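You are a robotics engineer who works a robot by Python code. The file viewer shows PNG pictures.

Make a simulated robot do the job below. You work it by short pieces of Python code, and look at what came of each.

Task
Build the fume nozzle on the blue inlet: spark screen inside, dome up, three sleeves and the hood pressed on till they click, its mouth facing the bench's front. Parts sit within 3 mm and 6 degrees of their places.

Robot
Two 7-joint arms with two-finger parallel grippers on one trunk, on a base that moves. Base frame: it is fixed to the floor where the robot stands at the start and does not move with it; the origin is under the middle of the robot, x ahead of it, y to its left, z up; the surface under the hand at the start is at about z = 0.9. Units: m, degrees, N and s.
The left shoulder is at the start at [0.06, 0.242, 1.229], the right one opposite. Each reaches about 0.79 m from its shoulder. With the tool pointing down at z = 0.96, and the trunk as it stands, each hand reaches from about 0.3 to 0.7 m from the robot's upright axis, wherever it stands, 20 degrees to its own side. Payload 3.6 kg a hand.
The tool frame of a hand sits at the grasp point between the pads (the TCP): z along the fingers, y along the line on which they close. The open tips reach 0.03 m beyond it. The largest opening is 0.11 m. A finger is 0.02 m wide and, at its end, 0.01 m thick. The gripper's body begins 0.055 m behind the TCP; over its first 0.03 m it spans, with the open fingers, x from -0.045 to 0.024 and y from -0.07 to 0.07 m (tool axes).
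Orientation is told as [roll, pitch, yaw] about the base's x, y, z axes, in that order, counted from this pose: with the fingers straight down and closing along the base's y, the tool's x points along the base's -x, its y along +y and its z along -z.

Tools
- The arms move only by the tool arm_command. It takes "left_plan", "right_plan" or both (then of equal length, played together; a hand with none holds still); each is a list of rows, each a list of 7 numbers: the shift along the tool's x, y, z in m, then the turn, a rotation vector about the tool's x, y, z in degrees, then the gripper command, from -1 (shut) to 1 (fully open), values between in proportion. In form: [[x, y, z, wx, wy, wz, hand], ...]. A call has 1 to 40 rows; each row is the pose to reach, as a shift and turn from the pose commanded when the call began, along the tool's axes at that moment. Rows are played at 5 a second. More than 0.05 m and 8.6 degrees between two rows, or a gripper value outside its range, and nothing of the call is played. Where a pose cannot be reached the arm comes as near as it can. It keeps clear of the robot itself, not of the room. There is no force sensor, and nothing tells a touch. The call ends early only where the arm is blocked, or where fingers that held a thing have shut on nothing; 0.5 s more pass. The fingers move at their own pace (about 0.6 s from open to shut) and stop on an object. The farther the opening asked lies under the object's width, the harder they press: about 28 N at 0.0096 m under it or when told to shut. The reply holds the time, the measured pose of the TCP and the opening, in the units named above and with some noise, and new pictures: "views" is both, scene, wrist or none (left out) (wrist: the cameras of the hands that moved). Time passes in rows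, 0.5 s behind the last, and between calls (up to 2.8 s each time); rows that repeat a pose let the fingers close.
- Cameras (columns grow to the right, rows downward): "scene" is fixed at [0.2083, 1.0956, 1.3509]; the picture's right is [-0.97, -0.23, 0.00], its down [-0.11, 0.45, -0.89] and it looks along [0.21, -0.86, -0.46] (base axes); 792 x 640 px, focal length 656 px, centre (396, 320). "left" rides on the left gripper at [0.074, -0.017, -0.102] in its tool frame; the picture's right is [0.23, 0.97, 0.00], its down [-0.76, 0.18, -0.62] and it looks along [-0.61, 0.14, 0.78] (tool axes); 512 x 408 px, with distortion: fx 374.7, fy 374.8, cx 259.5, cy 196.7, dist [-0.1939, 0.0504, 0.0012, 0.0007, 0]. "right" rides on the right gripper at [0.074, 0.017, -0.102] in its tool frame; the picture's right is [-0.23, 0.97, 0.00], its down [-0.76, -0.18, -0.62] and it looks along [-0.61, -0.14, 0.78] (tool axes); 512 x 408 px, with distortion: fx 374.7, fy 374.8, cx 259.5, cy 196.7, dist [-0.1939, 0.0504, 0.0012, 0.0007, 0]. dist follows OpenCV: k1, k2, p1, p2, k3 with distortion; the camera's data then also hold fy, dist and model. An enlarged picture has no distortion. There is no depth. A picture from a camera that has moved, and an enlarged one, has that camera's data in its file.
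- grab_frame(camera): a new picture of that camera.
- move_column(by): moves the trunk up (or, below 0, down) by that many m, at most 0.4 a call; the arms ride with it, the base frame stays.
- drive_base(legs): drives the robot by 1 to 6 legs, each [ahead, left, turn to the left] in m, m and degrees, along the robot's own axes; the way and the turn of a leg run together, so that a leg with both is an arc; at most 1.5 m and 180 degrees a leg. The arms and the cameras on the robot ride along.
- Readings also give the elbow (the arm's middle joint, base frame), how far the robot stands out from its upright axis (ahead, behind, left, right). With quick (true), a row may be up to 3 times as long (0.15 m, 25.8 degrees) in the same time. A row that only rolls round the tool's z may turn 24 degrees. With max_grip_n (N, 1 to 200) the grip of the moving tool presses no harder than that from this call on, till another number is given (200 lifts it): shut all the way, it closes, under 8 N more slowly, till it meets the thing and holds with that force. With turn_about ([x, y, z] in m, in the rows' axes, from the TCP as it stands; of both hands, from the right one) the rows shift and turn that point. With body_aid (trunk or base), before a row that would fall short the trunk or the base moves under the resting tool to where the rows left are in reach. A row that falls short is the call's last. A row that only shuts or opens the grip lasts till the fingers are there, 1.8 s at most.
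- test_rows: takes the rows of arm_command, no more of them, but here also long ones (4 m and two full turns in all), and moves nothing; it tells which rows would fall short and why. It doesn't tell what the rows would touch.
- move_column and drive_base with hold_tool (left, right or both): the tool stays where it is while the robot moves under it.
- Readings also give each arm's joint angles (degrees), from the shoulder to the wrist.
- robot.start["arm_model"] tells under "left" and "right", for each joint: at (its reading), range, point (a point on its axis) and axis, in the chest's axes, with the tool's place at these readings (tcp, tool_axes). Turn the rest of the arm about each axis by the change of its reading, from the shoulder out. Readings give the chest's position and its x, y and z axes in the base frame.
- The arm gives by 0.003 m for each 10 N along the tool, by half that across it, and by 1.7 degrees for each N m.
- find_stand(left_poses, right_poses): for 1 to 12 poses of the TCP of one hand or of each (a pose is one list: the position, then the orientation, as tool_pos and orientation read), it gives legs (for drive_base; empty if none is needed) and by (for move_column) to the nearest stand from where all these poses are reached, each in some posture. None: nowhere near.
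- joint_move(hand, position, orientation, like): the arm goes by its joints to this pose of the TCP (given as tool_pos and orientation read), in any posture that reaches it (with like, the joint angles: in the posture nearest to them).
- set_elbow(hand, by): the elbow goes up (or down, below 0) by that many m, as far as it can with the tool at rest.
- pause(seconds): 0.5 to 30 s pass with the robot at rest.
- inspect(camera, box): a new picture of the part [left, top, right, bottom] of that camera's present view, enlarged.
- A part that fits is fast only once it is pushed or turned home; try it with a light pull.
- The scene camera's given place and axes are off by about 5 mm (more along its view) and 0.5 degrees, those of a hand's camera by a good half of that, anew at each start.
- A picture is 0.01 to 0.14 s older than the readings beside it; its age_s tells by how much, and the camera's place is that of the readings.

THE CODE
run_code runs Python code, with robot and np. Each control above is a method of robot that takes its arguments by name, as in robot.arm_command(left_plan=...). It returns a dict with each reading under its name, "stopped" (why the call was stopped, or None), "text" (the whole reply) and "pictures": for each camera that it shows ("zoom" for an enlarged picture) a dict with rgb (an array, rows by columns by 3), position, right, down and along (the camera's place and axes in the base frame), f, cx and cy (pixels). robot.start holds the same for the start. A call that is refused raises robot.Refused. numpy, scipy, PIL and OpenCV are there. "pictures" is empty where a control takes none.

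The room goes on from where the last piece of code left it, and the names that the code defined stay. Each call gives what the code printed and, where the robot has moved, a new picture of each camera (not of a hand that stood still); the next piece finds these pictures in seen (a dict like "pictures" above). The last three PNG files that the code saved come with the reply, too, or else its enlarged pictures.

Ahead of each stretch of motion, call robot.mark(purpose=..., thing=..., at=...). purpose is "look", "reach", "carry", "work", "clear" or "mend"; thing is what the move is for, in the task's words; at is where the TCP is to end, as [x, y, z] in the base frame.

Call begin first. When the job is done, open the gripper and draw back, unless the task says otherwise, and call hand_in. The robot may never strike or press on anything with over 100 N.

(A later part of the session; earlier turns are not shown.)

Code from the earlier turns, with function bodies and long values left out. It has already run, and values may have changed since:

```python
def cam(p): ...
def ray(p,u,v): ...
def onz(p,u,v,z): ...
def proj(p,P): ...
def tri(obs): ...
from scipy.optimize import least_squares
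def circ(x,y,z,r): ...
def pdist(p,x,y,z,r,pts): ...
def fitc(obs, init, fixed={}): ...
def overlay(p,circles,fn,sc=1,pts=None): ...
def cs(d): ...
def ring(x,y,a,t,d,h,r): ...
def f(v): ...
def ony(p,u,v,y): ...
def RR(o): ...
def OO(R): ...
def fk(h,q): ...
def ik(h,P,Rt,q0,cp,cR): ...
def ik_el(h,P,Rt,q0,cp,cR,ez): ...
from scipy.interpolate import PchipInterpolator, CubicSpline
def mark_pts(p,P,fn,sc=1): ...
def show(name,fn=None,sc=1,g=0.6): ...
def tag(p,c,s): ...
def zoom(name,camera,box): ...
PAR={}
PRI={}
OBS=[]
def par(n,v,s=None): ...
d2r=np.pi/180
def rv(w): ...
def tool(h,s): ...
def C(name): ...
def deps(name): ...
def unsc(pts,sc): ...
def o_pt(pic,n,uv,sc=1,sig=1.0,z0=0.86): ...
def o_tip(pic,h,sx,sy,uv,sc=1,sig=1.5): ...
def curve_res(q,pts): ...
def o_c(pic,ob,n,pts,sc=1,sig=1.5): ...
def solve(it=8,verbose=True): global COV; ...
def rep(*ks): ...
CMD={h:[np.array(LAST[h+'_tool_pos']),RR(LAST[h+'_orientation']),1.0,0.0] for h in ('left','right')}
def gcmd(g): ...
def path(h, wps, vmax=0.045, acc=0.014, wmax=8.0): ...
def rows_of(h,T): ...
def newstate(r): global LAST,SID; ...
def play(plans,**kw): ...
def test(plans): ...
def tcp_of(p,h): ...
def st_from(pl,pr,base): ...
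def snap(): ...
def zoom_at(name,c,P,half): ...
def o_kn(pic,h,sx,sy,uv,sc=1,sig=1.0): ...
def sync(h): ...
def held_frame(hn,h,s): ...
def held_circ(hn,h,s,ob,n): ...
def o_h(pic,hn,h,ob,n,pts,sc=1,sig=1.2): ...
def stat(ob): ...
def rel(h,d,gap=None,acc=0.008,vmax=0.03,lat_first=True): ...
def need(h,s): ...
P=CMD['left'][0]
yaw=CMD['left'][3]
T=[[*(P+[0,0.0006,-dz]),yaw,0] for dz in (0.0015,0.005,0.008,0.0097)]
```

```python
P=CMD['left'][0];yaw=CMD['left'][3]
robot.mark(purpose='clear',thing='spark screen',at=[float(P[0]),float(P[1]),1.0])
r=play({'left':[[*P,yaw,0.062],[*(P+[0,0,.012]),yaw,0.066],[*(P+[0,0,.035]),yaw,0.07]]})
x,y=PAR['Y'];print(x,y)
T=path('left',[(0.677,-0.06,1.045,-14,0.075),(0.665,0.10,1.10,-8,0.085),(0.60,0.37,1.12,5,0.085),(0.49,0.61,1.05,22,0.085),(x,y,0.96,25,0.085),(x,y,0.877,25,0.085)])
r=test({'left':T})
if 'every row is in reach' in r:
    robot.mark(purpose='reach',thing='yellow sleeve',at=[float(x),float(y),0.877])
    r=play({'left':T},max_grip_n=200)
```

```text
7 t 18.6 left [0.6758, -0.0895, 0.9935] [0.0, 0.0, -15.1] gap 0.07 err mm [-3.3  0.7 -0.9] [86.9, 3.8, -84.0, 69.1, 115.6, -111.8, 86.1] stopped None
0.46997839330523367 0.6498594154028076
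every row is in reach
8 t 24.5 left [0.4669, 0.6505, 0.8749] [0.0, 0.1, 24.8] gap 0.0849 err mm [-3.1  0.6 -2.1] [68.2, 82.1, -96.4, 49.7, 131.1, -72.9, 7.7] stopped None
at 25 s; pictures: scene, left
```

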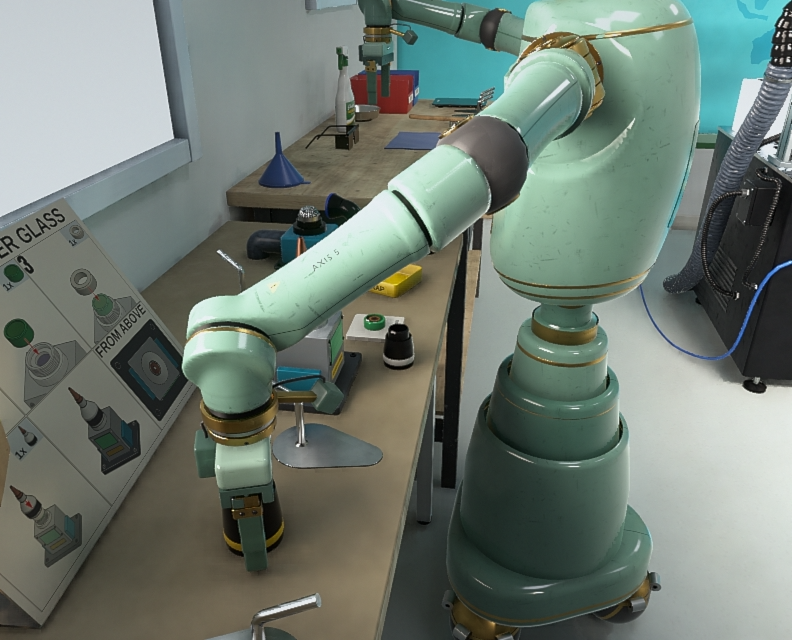

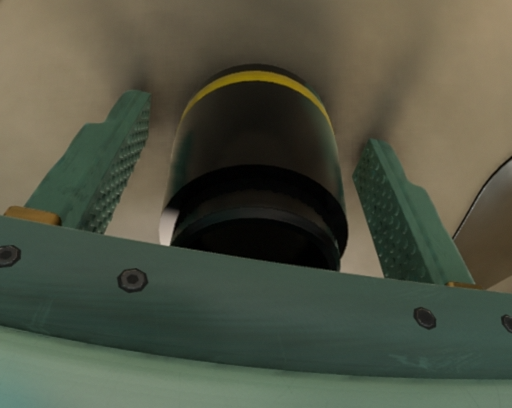

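```python
snap();zoom('s8_in','scene',[275,180,375,260]);show('s8_in',g=.55);zoom('l8','left',[115,40,395,264]);zoom('s8','scene',[180,470,325,587])
overlay(C('l8'),stat('Y'),'o1.png',2);overlay(C('s8'),stat('Y'),'o2.png')
```

```text
snap 8 ('left', array([0.4678, 0.6488, 0.8761]), array([-0.12,  0.04, 24.89])) ('right', array([ 0.6377, -0.4983,  1.126 ]), array([-0.1 , -0.01, -0.12]))
at 25 s; pictures: s8_in.png, o1.png, o2.png
```

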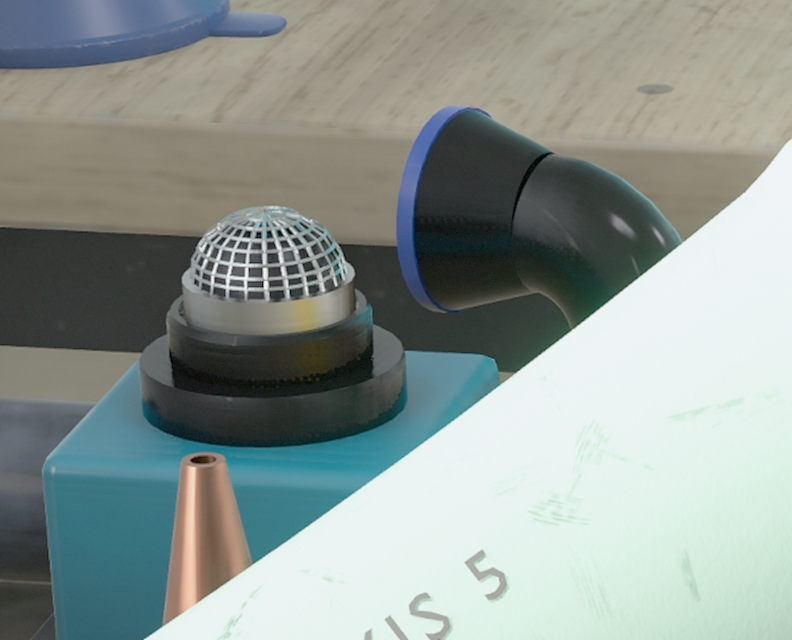

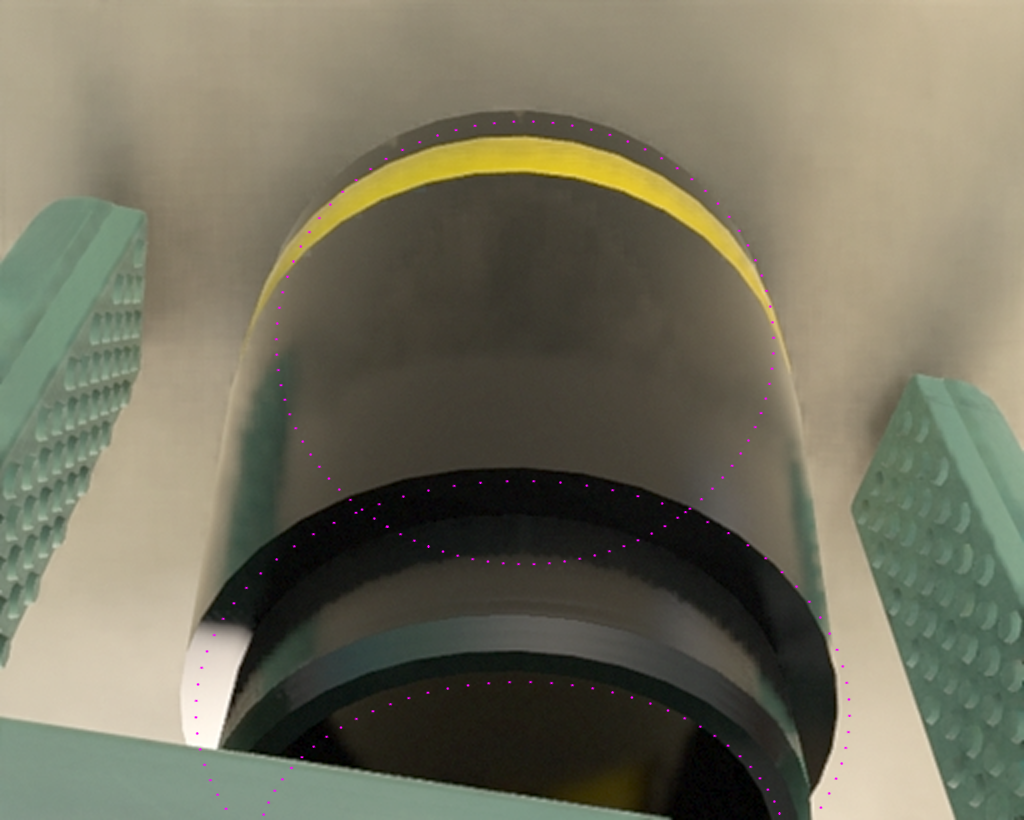

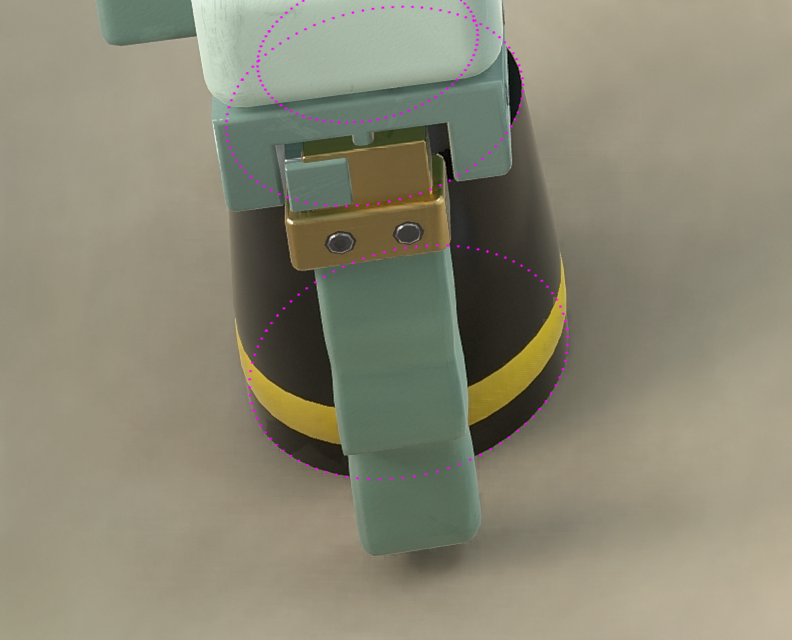

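```python
o_c('l8','Y','b',[(520,110),(400,135),(640,138),(330,185),(715,192)],2)
o_c('l8','Y','sh',[(510,468),(350,497),(240,570),(181,690),(670,498),(780,572),(837,700)],2)
o_c('l8','Y','in',[(510,670),(330,720),(700,726)],2)
o_kn('s8','left',-1,1,(340,242));o_kn('s8','left',1,1,(408,233))
for n,z in (('b1',.847),('b2',.854)): par(f'Y_{n}_z',[z],.01);par(f'Y_{n}_r',[.0304],.0003)
o_c('l8','Y','b1',[(520,136),(400,158),(640,160)],2);o_c('l8','Y','b2',[(520,172),(400,192),(640,195),(300,260),(730,258)],2)
o_c('s_yel','Y','b1',[(250,398)]);o_c('s_yel','Y','b2',[(250,373)])
solve();rep('Y');print(tool('left',8)[0],CMD['left'][0])
d=PAR['Y']-tool('left',8)[0][:2];print(d)
P=CMD['left'][0];yaw=CMD['left'][3]
r=play({'left':[[*P,yaw,0]]})
snap();zoom('l9','left',[115,40,395,264])
if 0.05<r['left_finger_gap']<0.063:
    x,y=PAR['IN']
    T=path('left',[(0.473,0.645,0.95,24,0),(0.52,0.55,1.07,17,0),(0.605,0.37,1.125,5,0),(0.668,0.10,1.11,-8,0),(x,y+0.02,1.05,-14,0),(x,y,0.999,-15,0)])
    r=test({'left':T})
    if 'every row is in reach' in r:
        robot.mark(purpose='carry',thing='yellow sleeve',at=[float(x),float(y),0.951])
        r=play({'left':T})
```

```text
bad: [('s_in2:INin', [-1.6, 1.8, -0.3, 1.4, 1.0, -0.1, 0.8, 3.2])]
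Y [0.4702 0.6494] +- [0.5 0.6]
Y_in_z [0.916] +- [0.7]
Y_in_r [0.0193] +- [0.2]
Y_sh_z [0.9031] +- [0.7]
Y_sh_r [0.0265] +- [0.1]
Y_b_r [0.03] +- [0.2]
Y_b1_z [0.849] +- [0.9]
Y_b1_r [0.0304] +- [0.2]
Y_b2_z [0.8583] +- [0.9]
Y_b2_r [0.0302] +- [0.2]
[0.46796592 0.64919287 0.87646918] [0.46997839 0.64985942 0.877     ]
[0.00226572 0.0002043 ]
9 t 25.6 left [0.4665, 0.6509, 0.8751] [-0.1, 0.2, 24.9] gap 0.0592 err mm [-3.5  1.  -1.9] [68.1, 82.0, -96.3, 49.4, 131.3, -73.0, 7.5] stopped None
snap 9 ('left', array([0.4675, 0.6491, 0.8763]), array([-0.22,  0.07, 24.9 ])) ('right', array([ 0.6377, -0.4983,  1.126 ]), array([-0.09, -0.02, -0.12]))
every row is in reach
10 t 31.0 left [0.6768, -0.0898, 0.9976] [0.2, -0.1, -14.7] gap 0.0592 err mm [-2.4  0.7 -1.4] [87.7, 3.8, -84.5, 69.0, 116.4, -111.7, 86.2] stopped None
at 31 s; pictures: scene, left, 090_zoom.png
```

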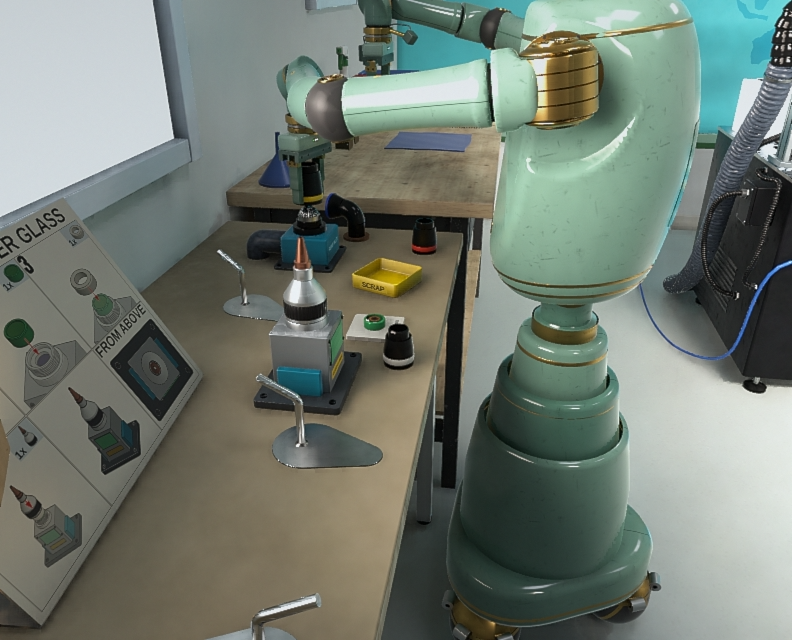

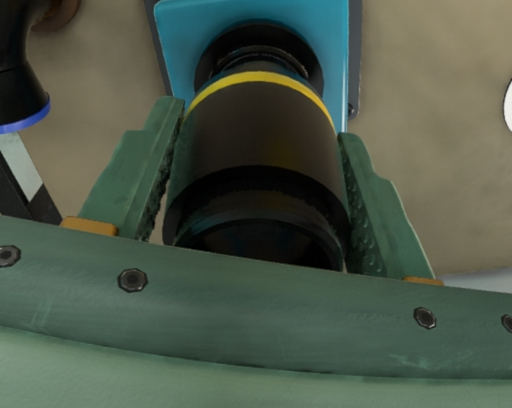

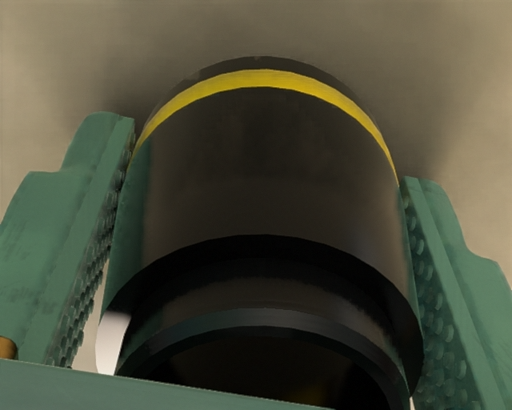

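```python
snap()
zoom('l10','left',[140,0,380,192]);zoom('s10','scene',[265,165,355,238])
par('hY',[0,0,0.035,0,0],[.003,.001,.002,.005,.01])
show('l10',sc=2,g=.45);show('s10',g=.55)
```

```text
snap 10 ('left', array([ 0.6766, -0.0911,  0.9991]), array([  0.05,  -0.13, -14.75])) ('right', array([ 0.6379, -0.4985,  1.126 ]), array([-0.09, -0.02, -0.12]))
at 31 s; pictures: l10.png, s10.png
```

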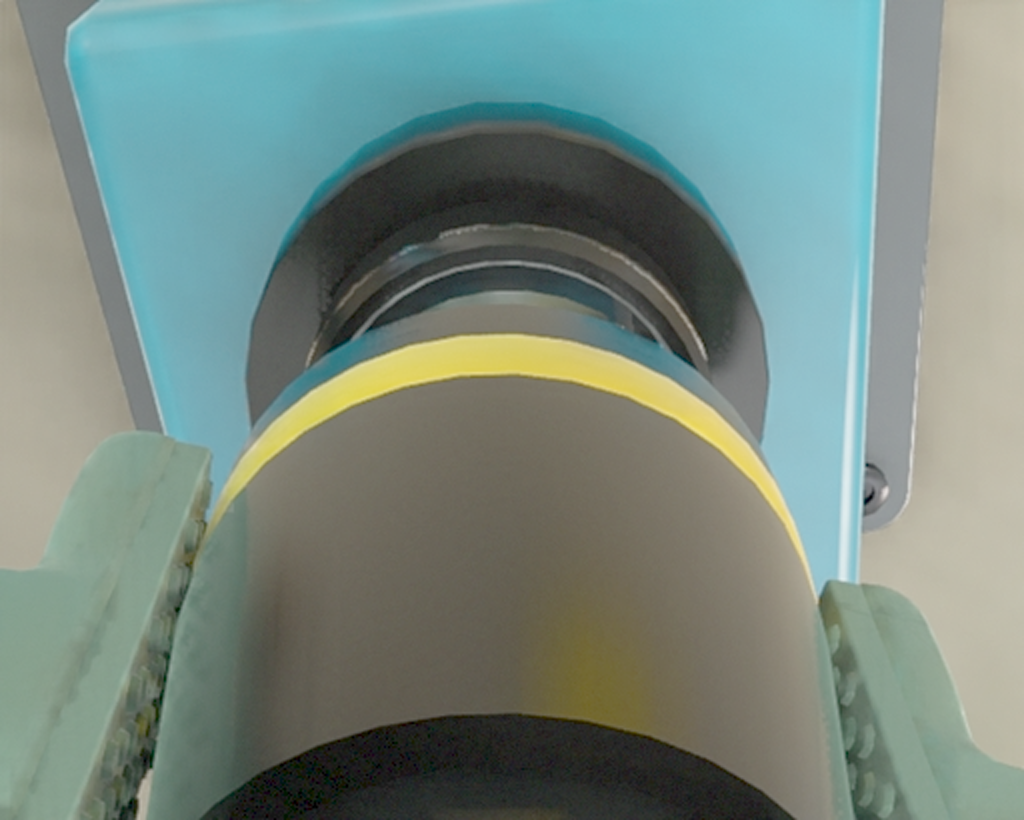

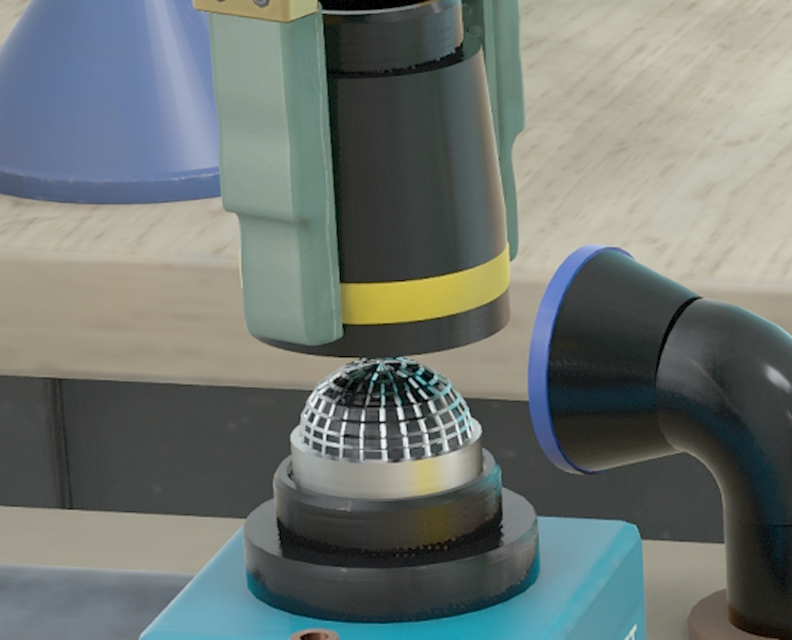

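```python
o_h('l10','hY','left','Y','b',[(510,304),(400,322),(310,368),(630,333),(705,378)],2)
o_h('l10','hY','left','Y','b1',[(505,334),(380,355),(280,415),(640,362),(740,435)],2)
o_h('l10','hY','left','Y','b2',[(500,375),(380,394),(280,454),(640,403),(740,472)],2)
o_h('l10','hY','left','Y','sh',[(500,714),(350,738),(230,798),(650,737),(770,798)],2)
o_h('s10','hY','left','Y','b',[(378,358),(300,352),(460,347),(510,319)])
o_h('s10','hY','left','Y','b1',[(378,324),(460,313)]);o_h('s10','hY','left','Y','b2',[(378,283),(460,272)])
o_h('s10','hY','left','Y','sh',[(370,78),(440,69),(481,47)])
o_c('l10','IN','sh',[(246,385),(257,312),(770,385),(762,320),(505,122),(345,186),(670,180)],2)
o_c('l10','IN','b',[(510,102),(410,120),(610,120)],2)
solve();print(PAR['hY'],PAR['IN'],PAR['IN_sh_z'],held_frame('hY','left',10),tool('left',10)[0],CMD['left'][0])
```

```text
bad: [('s_in2:INin', [-1.7, 1.8, -0.3, 1.4, 1.0, -0.1, 0.8, 3.2])]
[-2.48366198e-03 -8.19444696e-05  3.56886950e-02  1.55374143e-03
 -1.71824116e-03] [ 0.67902369 -0.0905878 ] [0.91547026] (array([ 0.67946381, -0.09146428,  0.96339649]), array([[ 9.67056958e-01,  2.54522606e-01, -4.36846800e-03],
       [-2.54518207e-01,  9.67066749e-01,  1.54425805e-03],
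       [ 4.61764873e-03, -3.81530847e-04,  9.99989266e-01]])) [ 0.67697209 -0.09076701  0.99907791] [ 0.67915668 -0.09050832  0.999     ]
at 31 s; pictures: none, as the robot has not moved
```

```python
c=held_frame('hY','left',10)[0]
P=CMD['left'][0]+np.r_[PAR['IN'],PAR['IN_sh_z']]-c;yaw=CMD['left'][3];SEAT=P.copy();print(SEAT)
r=play({'left':[[*(P+[0,0,dz]),yaw,0] for dz in (0.041,0.030,0.021,0.015,0.011,0.008,0.006)]})
if r['left_tool_pos'][2]-CMD['left'][0][2]<0.0015:
    robot.mark(purpose='work',thing='yellow sleeve',at=[float(v) for v in P])
    r=play({'left':[[*(P+[0,0,dz]),yaw,0] for dz in (0.003,0,-0.003,-0.006)]})
snap();zoom('sY','scene',[275,185,345,241]);show('sY',g=.55);zoom('lY','left',[140,0,380,192]);show('lY',sc=2,g=.45)
```

```text
[ 0.67871656 -0.08963185  0.95107377]
11 t 32.7 left [0.677, -0.088, 0.9557] [0.1, -0.1, -14.7] gap 0.0592 err mm [-1.7  1.6 -1.4] [83.0, 3.4, -85.3, 67.1, 110.3, -107.3, 82.7] stopped None
12 t 33.8 left [0.6763, -0.0892, 0.9501] [0.1, -0.2, -14.7] gap 0.0592 err mm [-2.4  0.4  5. ] [82.3, 2.9, -85.2, 66.1, 109.4, -106.7, 81.8] stopped None
snap 12 ('left', array([ 0.6768, -0.0897,  0.9504]), array([ -0.11,  -0.26, -14.7 ])) ('right', array([ 0.6378, -0.4976,  1.1279]), array([-0.06, -0.06, -0.09]))
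at 34 s; pictures: scene, left, sY.png, lY.png
```

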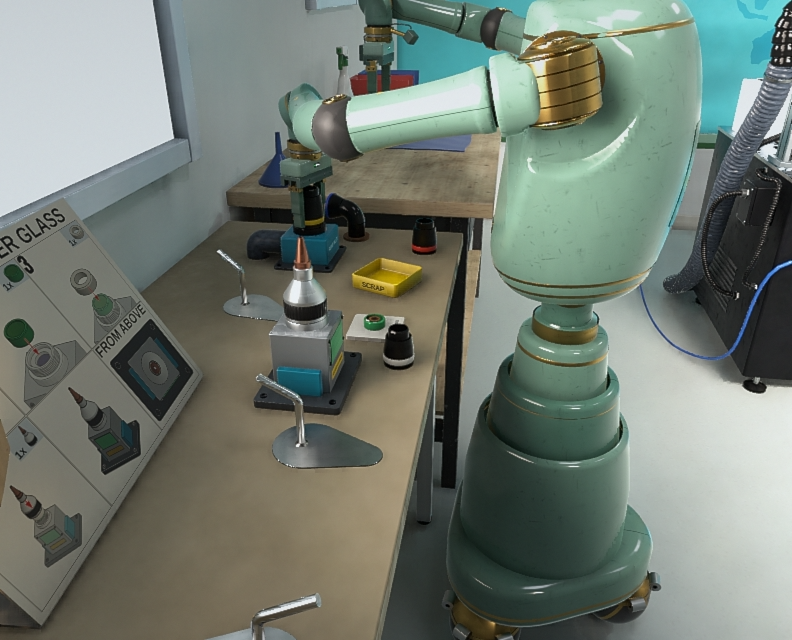

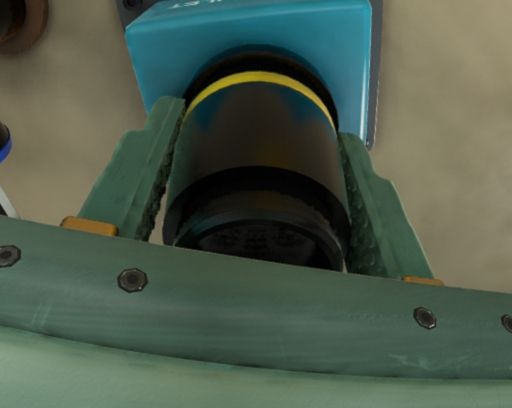

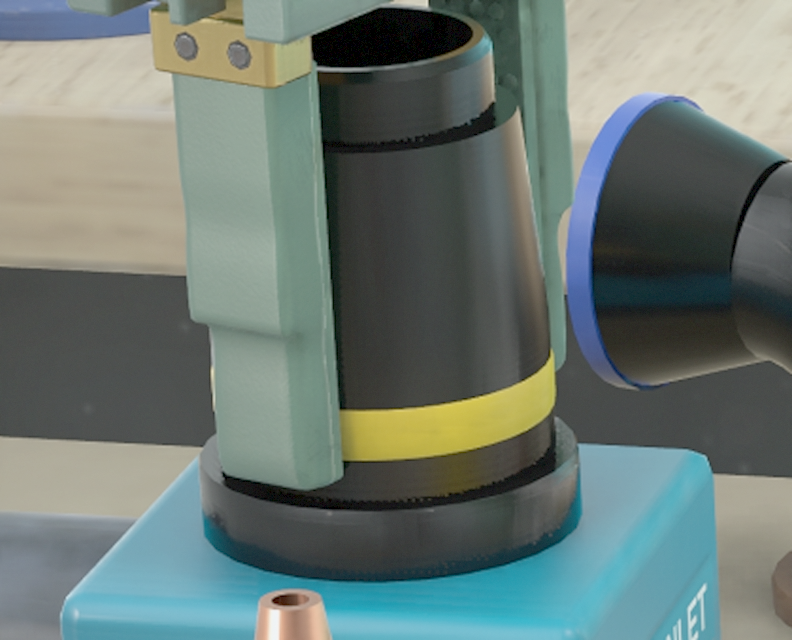

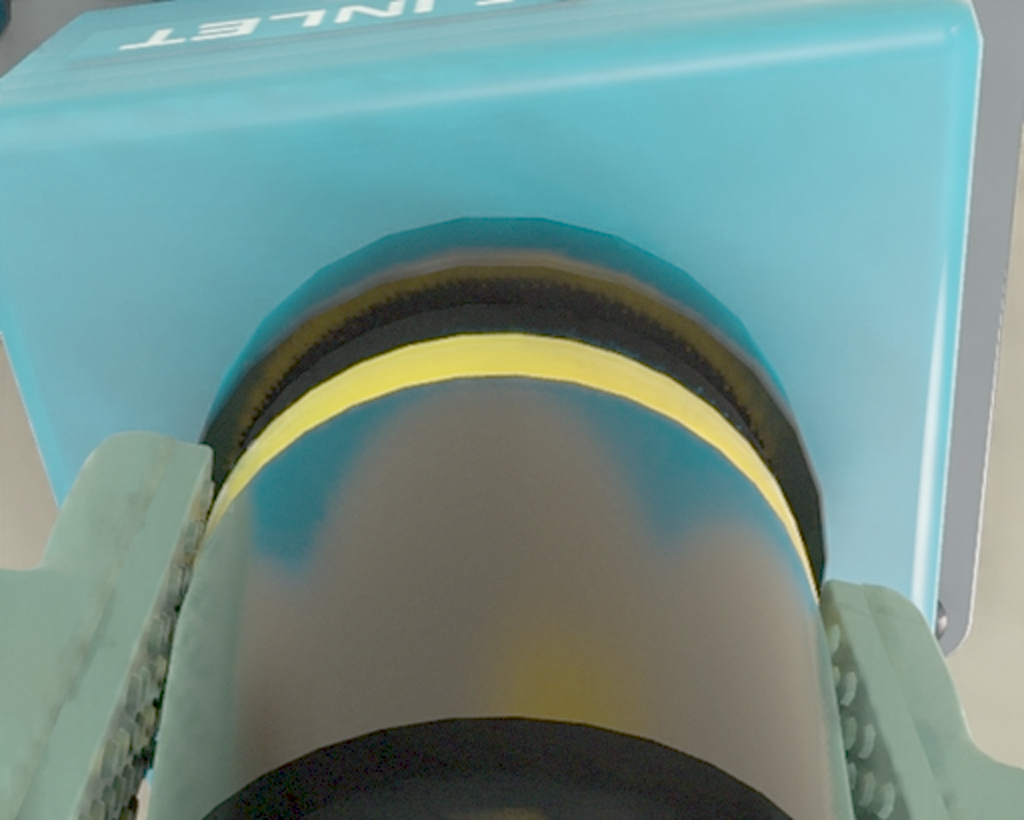

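```python
from scipy.ndimage import map_coordinates, gaussian_filter
def edge_pts(pic,curve,score,sel,rng=8,sign=0):
    p=C(pic);q=proj(p,curve);im=gaussian_filter(score(p['rgb'].astype(float)),1.0);out=[]
    for i in sel:
        t=q[(i+1)%720]-q[(i-1)%720];t/=np.linalg.norm(t);n=np.array([-t[1],t[0]])
        s=np.arange(-rng,rng+.01,.25);pp=q[i%720]+s[:,None]*n
        v=np.gradient(map_coordinates(im,[pp[:,1],pp[:,0]],order=3,mode='nearest'))
        out.append(pp[np.argmax(np.abs(v) if sign==0 else sign*v)])
    return np.array(out)
yel=lambda a:a[...,0]+a[...,1]-2*a[...,2]
def band_z(pic,ob,base,score,a0=115,a1=160,rng=14):
    res=[]
    for n in ('b1','b2'):
        h=PAR[f'{ob}_{n}_z'][0]-PAR['zb'][0];rr=PAR[f'{ob}_{n}_r'][0]
        pts=edge_pts(pic,circ(*PAR['IN'],base+h,rr),score,range(2*a0,2*a1,6),rng)
        s=least_squares(lambda v:curve_res(proj(C(pic),circ(*PAR['IN'],v[0]/1000+base+h,rr)),pts),[0.1],diff_step=0.1,loss='soft_l1')
        res.append(round(float(s.x[0]),2))
    return res
print(band_z('sY','Y',PAR['IN_sh_z'][0],yel))
zoom('sYj','scene',[300,212,335,240]);show('sYj',g=.4)
```

```text
[0.61, 0.39]
at 34 s; pictures: sYj.png
```

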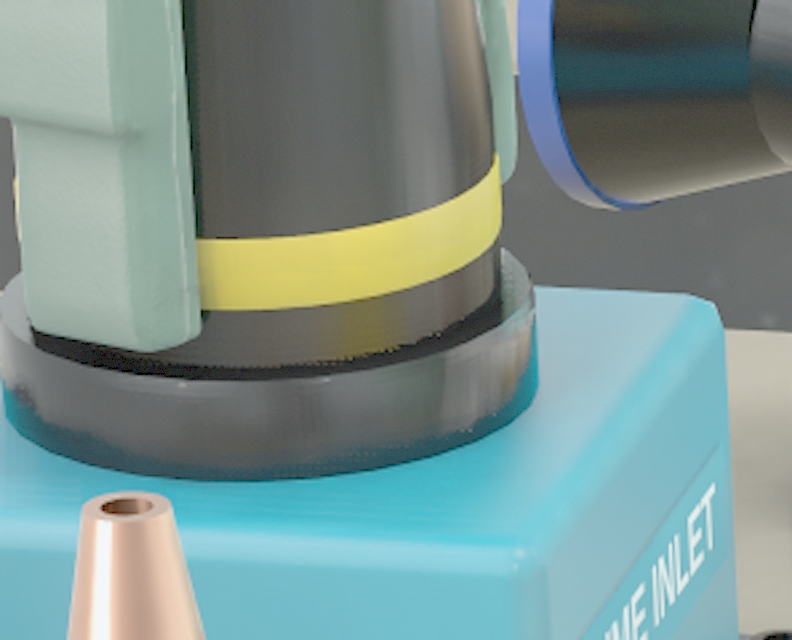

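```python
P=SEAT
r=play({'left':[[*(P+[0,0,dz]),yaw,0] for dz in (-0.0085,-0.009,-0.004,0.001,0.003)]})
snap();zoom('sY2','scene',[275,185,345,241]);show('sY2',g=.55)
print(band_z('sY2','Y',PAR['IN_sh_z'][0],yel,rng=22))
```

```text
13 t 35.0 left [0.6763, -0.0893, 0.95] [0.1, -0.3, -14.8] gap 0.0592 err mm [-2.4  0.3 -4.1] [82.5, 3.3, -85.4, 67.0, 109.4, -106.7, 82.5] stopped None
snap 13 ('left', array([ 0.678 , -0.0909,  0.9521]), array([ -0.02,  -0.36, -14.68])) ('right', array([ 0.6381, -0.4989,  1.1267]), array([-0.06, -0.04, -0.16]))
[0.62, 0.41]
at 35 s; pictures: scene, sY2.png
```

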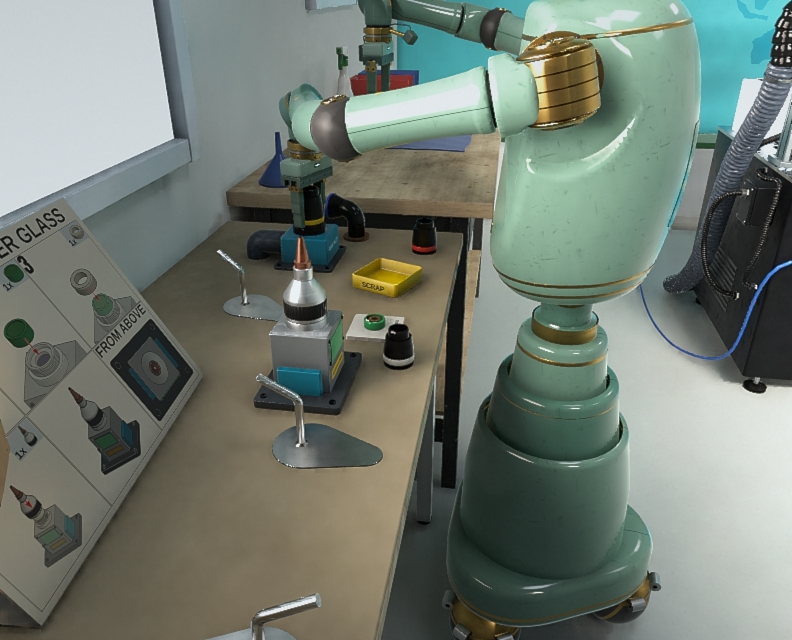

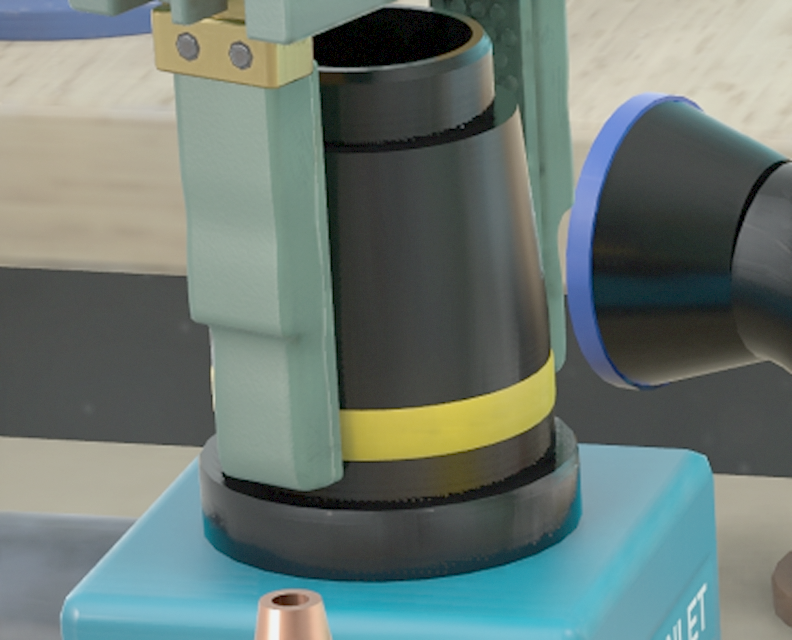

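```python
robot.mark(purpose='clear',thing='yellow sleeve',at=[float(P[0]),float(P[1]),1.052])
r=play({'left':[[*(P+[0,0,0.001]),yaw,0.088]]})
r=robot.move_column(by=0.10);newstate(r);print(r['text'])
```

```text
14 t 35.8 left [0.6764, -0.089, 0.9506] [0.2, -0.3, -15.3] gap 0.0881 err mm [-2.3  0.6 -1.5] [82.5, 3.3, -85.3, 67.0, 109.4, -106.8, 82.0] stopped None
t: 37.6
left_tool_pos: [0.6766, -0.0885, 1.0505]
left_orientation: [0.2, -0.2, -15.3]
left_finger_gap: 0.0881
left_joint angles: [77.3, 0.1, -80.8, 58.6, 106.6, -108.8, 76.9]
left_elbow: [0.4975, 0.1376, 1.247]
right_tool_pos: [0.6387, -0.4982, 1.2254]
right_orientation: [0.1, 0.0, -0.1]
right_finger_gap: 0.1101
right_joint angles: [93.1, 61.1, -74.4, 83.6, -141.3, 133.9, 152.8]
right_elbow: [0.3683, -0.5758, 1.3394]
trunk travel left (down, up): [-0.445, 0.318]
robot x, y, heading: [0.1546, -0.0757, 0.2]
stands out: [0.574, 0.32, 0.3, 0.568]
chest position: [0.1763, -0.0754, 1.3308]
chest axes: [[0.9987, 0.0, -0.0502], [0.0, 1.0, 0.0002], [0.0502, -0.0002, 0.9987]]
at 38 s; pictures: scene, right, left
```

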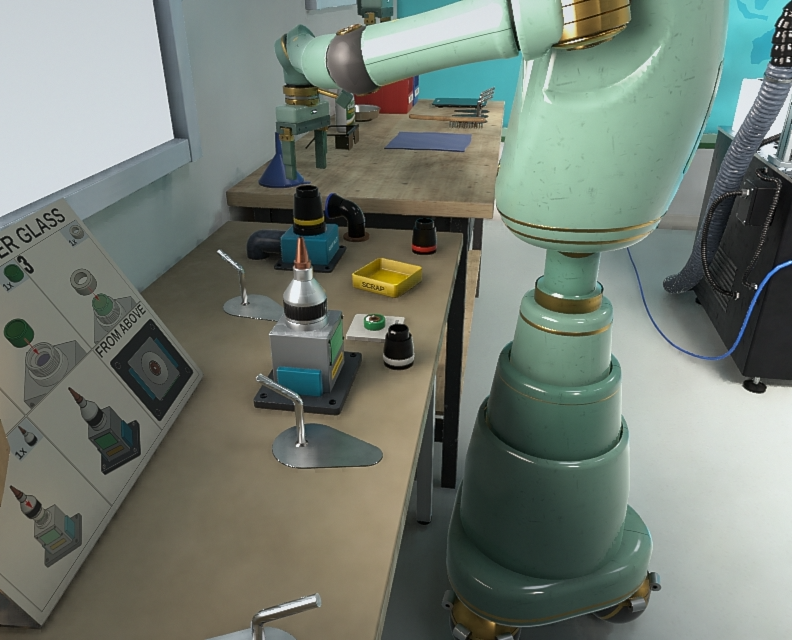

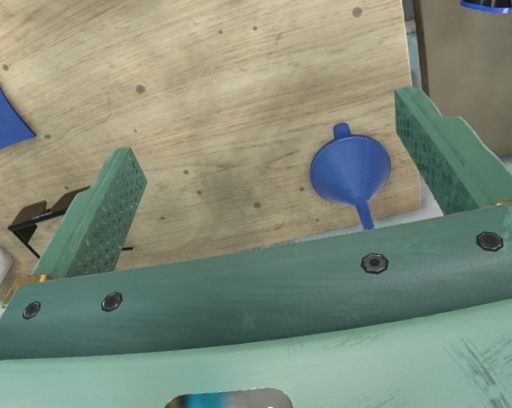

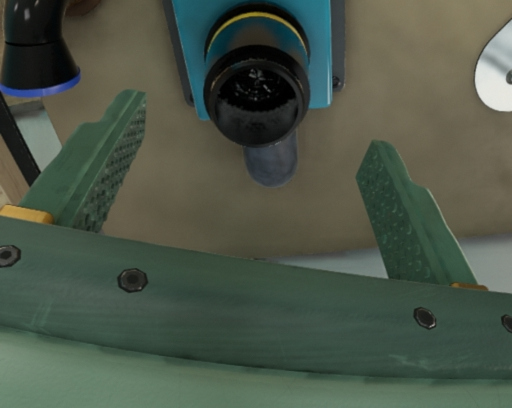

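```python
snap()
zoom('l15','left',[160,0,360,160]);zoom('s15','scene',[270,172,350,237]);zoom('l15h','left',[0,0,135,108])
show('l15',sc=2,g=.45);show('s15',g=.5);show('l15h',sc=2,g=.5)
```

```text
snap 15 ('left', array([ 0.677 , -0.0902,  1.0512]), array([  0.05,  -0.29, -15.21])) ('right', array([ 0.6383, -0.4965,  1.2255]), array([ 0.05,  0.12, -0.06]))
at 38 s; pictures: l15.png, s15.png, l15h.png
```

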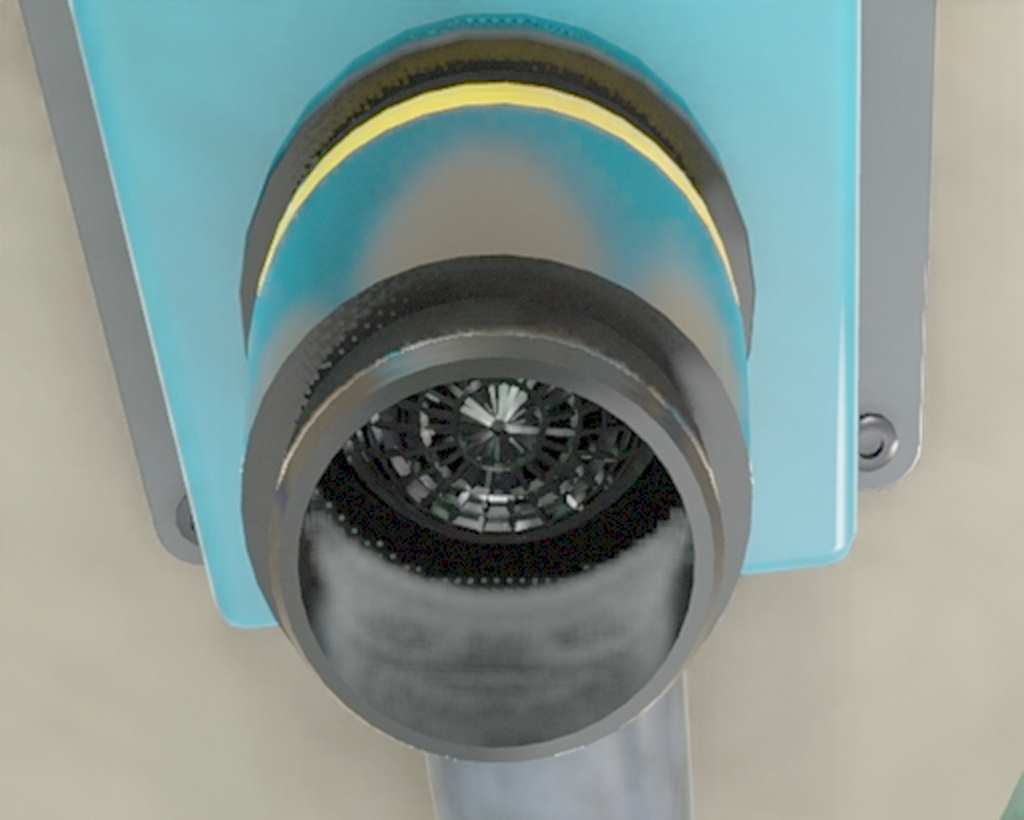

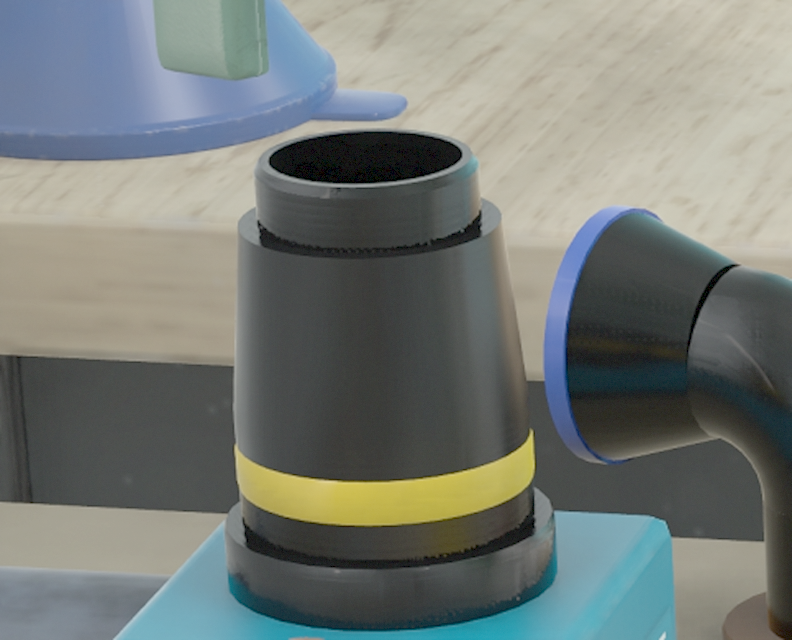

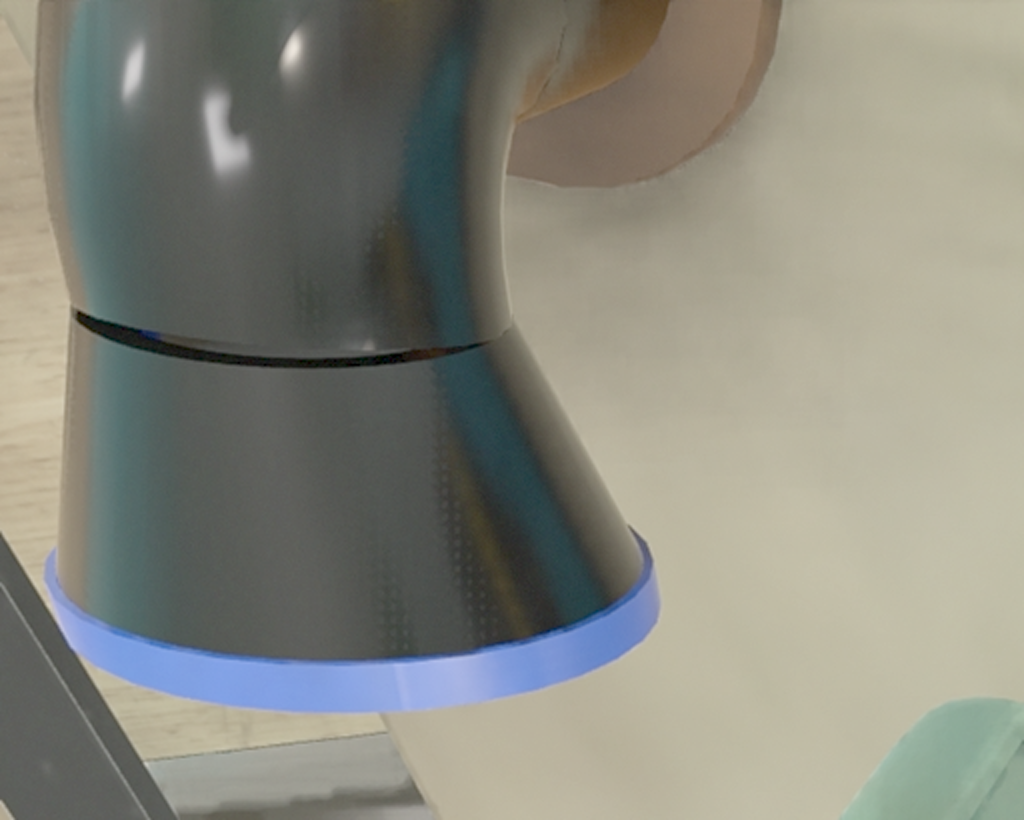

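```python
par('Y2',PAR['IN'],.01);par('Y2_in_z',[.991],.01);par('Y2_in_r',[.0193],.001);par('Y2_sh_z',[.978],.01);par('Y2_sh_r',[.0265],.0002)
o_c('l15','Y2','in',[(500,378),(299,560),(693,555),(495,746),(360,428),(640,432),(358,695),(632,692)],2)
o_c('l15','Y2','sh',[(500,255),(241,490),(752,490),(320,325),(680,325)],2)
o_c('s15','Y2','in',[(269,159),(463,156),(365,132),(365,184)])
o_c('s15','Y2','sh',[(238,226),(501,215),(370,258)])
o_c('l15','IN','sh',[(239,300),(756,300),(500,28)],2);o_pt('l15','iA',(873,441),2)
# hood: axis, heading, mouth ring
par('H',[.6246,-.2346],.01);par('H_s_z',[.8457],.01);par('H_s_r',[.0193],.002);par('Hm',[-.16,0,.06,.906,.0287],[.3,.1,.01,.01,.005])
OBS.append(('hz',['H_s_z','D_t_z'],lambda:(PAR['H_s_z']-PAR['D_t_z'])/3e-4))
def o_m(pic,pts,sc=1,sig=1.5):
    pts=unsc(pts,sc);OBS.append((pic+':mouth',deps(pic)+['H','Hm'],lambda:curve_res(proj(C(pic),ring(*PAR['H'],*PAR['Hm'])),pts)/sig))
o_c('s_hood','H','s',[(374,518),(463,546),(552,518),(410,540),(515,540)],sig=2)
o_c('l4_hood','H','s',[(347,30),(340,90),(320,125)],2);o_c('r_hood','H','s',[(240,121),(200,135),(180,157)])
o_m('s_hood',[(215,82),(190,91),(165,122),(148,168),(139,230),(142,285),(155,325),(175,347)])
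o_m('l15h',[(350,713),(200,701),(100,665),(500,698),(620,657),(660,605)],2)
o_m('l4_hood',[(20,768),(150,750),(270,703),(325,655)],2)
solve();rep('Y2','H','Hm','D','RD','W');print(np.degrees(PAR['Hm'][:2]),PAR['IN'])
CMD['left'][0]=CMD['left'][0]+[0,0,.1];print(CMD['left'][0],tool('left',15)[0]);sync('left')
CMD['right']=[np.array([0.6384,-0.4978,1.2256]),RR([0,0,-0.1]),1.0,-0.1]
xw,yw=PAR['W'];xr,yr=PAR['RD']
TL=path('left',[(0.62,0.03,1.055,-8,0.085),(0.47,0.20,1.03,5,0.075),(xw+.005,yw-.01,0.985,10,0.07),(xw,yw,0.95,10,0.07),(xw,yw,0.877,10,0.07)],vmax=0.035)
TR=path('right',[(0.58,-0.36,1.16,60,0.10),(0.485,-0.22,1.04,130,0.082),(xr,yr,0.955,150,0.08)])
print(len(TL),len(TR));test({'left':TL});test({'right':TR});
```

```text
bad: [('s_in2:INin', [-1.7, 1.8, -0.2, 1.4, 0.9, -0.1, 0.8, 3.2])]
W [0.406  0.2757] +- [0.4 0.6]
W_in_z [0.9] +- [0.7]
W_in_r [0.0126] +- [0.1]
W_sh_z [0.8879] +- [0.7]
W_sh_r [0.0196] +- [0.2]
W_b_r [0.0228] +- [0.2]
RD [ 0.4606 -0.1896] +- [0.5 1.2]
RD_in_z [0.9077] +- [0.7]
RD_in_r [0.0163] +- [0.3]
RD_sh_z [0.895] +- [0.8]
RD_sh_r [0.0233] +- [0.3]
RD_b_r [0.0262] +- [0.3]
D [ 0.6249 -0.2356] +- [0.5 0.6]
D_t_z [0.8459] +- [0.6]
D_t_r [0.0298] +- [0.2]
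D_b_r [0.0299] +- [0.2]
Y2 [ 0.6794 -0.0906] +- [0.4 0.5]
Y2_in_z [0.9906] +- [0.6]
Y2_in_r [0.0194] +- [0.1]
Y2_sh_z [0.9778] +- [0.6]
Y2_sh_r [0.0265] +- [0.1]
H [ 0.6254 -0.2359] +- [0.5 0.7]
H_s_z [0.8464] +- [0.7]
H_s_r [0.0193] +- [0.2]
Hm [-0.1943 -0.0121  0.0609  0.9058  0.0292] +- [13.8 15.4  0.4  0.8  0.4]
[-11.13477943  -0.69408498] [ 0.67901381 -0.09070851]
[ 0.67871656 -0.08963185  1.05207377] [ 0.67737393 -0.08953498  1.05069909]
18 22
every row is in reach
every row is in reach
at 38 s; pictures: scene
```

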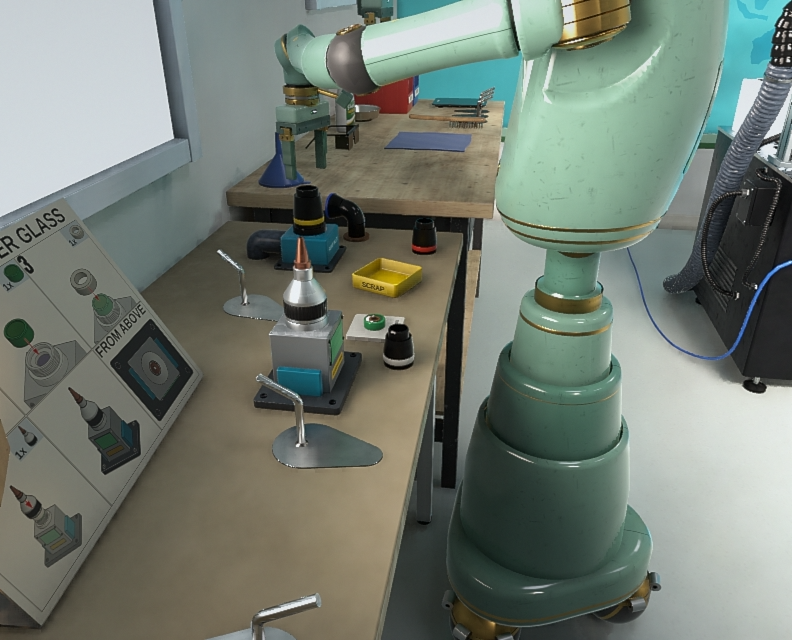

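```python
def stretch(h,T,n):
    P,R,g,yaw=CMD[h];A=np.vstack([[*P,yaw,(g+1)*.055],T])
    return PchipInterpolator(np.linspace(0,1,len(A)),A)(np.linspace(0,1,n+1))[1:]
TL=stretch('left',TL,len(TR))
r=test({'left':TL,'right':TR})
if 'every row is in reach' in r:
    robot.mark(purpose='reach',thing='red sleeve (right hand) and white sleeve (left hand)',at=[float(xr),float(yr),0.877])
    r=play({'left':TL,'right':TR})
```

```text
every row is in reach
16 t 42.5 left [0.4043, 0.2768, 0.876] [0.1, 0.0, 10.0] gap 0.0701 err mm [-1.7  1.1 -1. ] [44.1, 74.3, -93.1, 119.1, 66.2, -65.3, 86.3] stopped None
16 t 42.5 right [0.4603, -0.1877, 0.9565] [-0.1, 0.2, 150.1] gap 0.081 err mm [-0.3  1.9  1.5] [68.7, 34.5, -101.7, 121.0, -149.7, 95.5, 92.5] stopped None
at 42 s; pictures: scene, right, left
```

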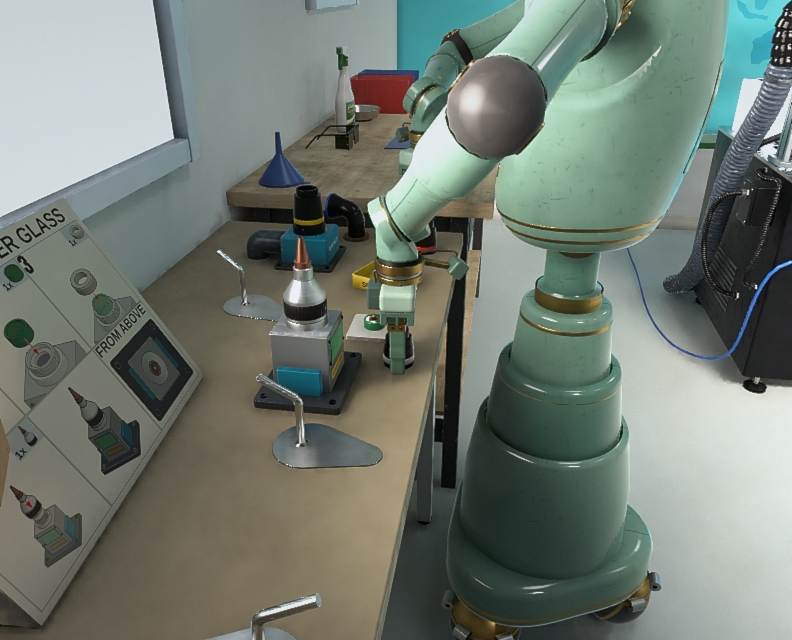

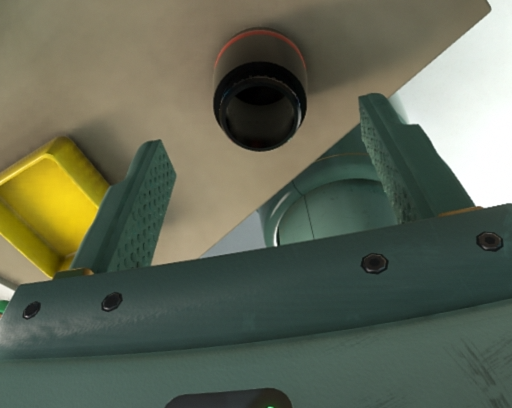

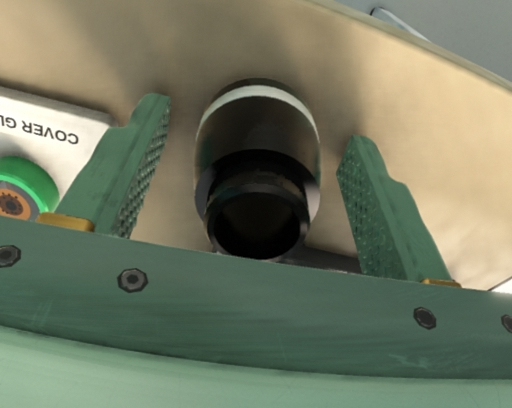

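```python
snap()
zoom_at('r16','right',[xr,yr,0.885],120);zoom_at('l16','left',[xw,yw,0.88],130)
overlay(C('r16'),stat('RD'),'o1.png',2);overlay(C('l16'),stat('W'),'o2.png',2)
```

```text
snap 16 ('left', array([0.4046, 0.2761, 0.8762]), array([-0.07, -0.12, 10.08])) ('right', array([ 0.4603, -0.188 ,  0.956 ]), array([ -0.19,   0.3 , 150.12]))
at 42 s; pictures: o1.png, o2.png
```

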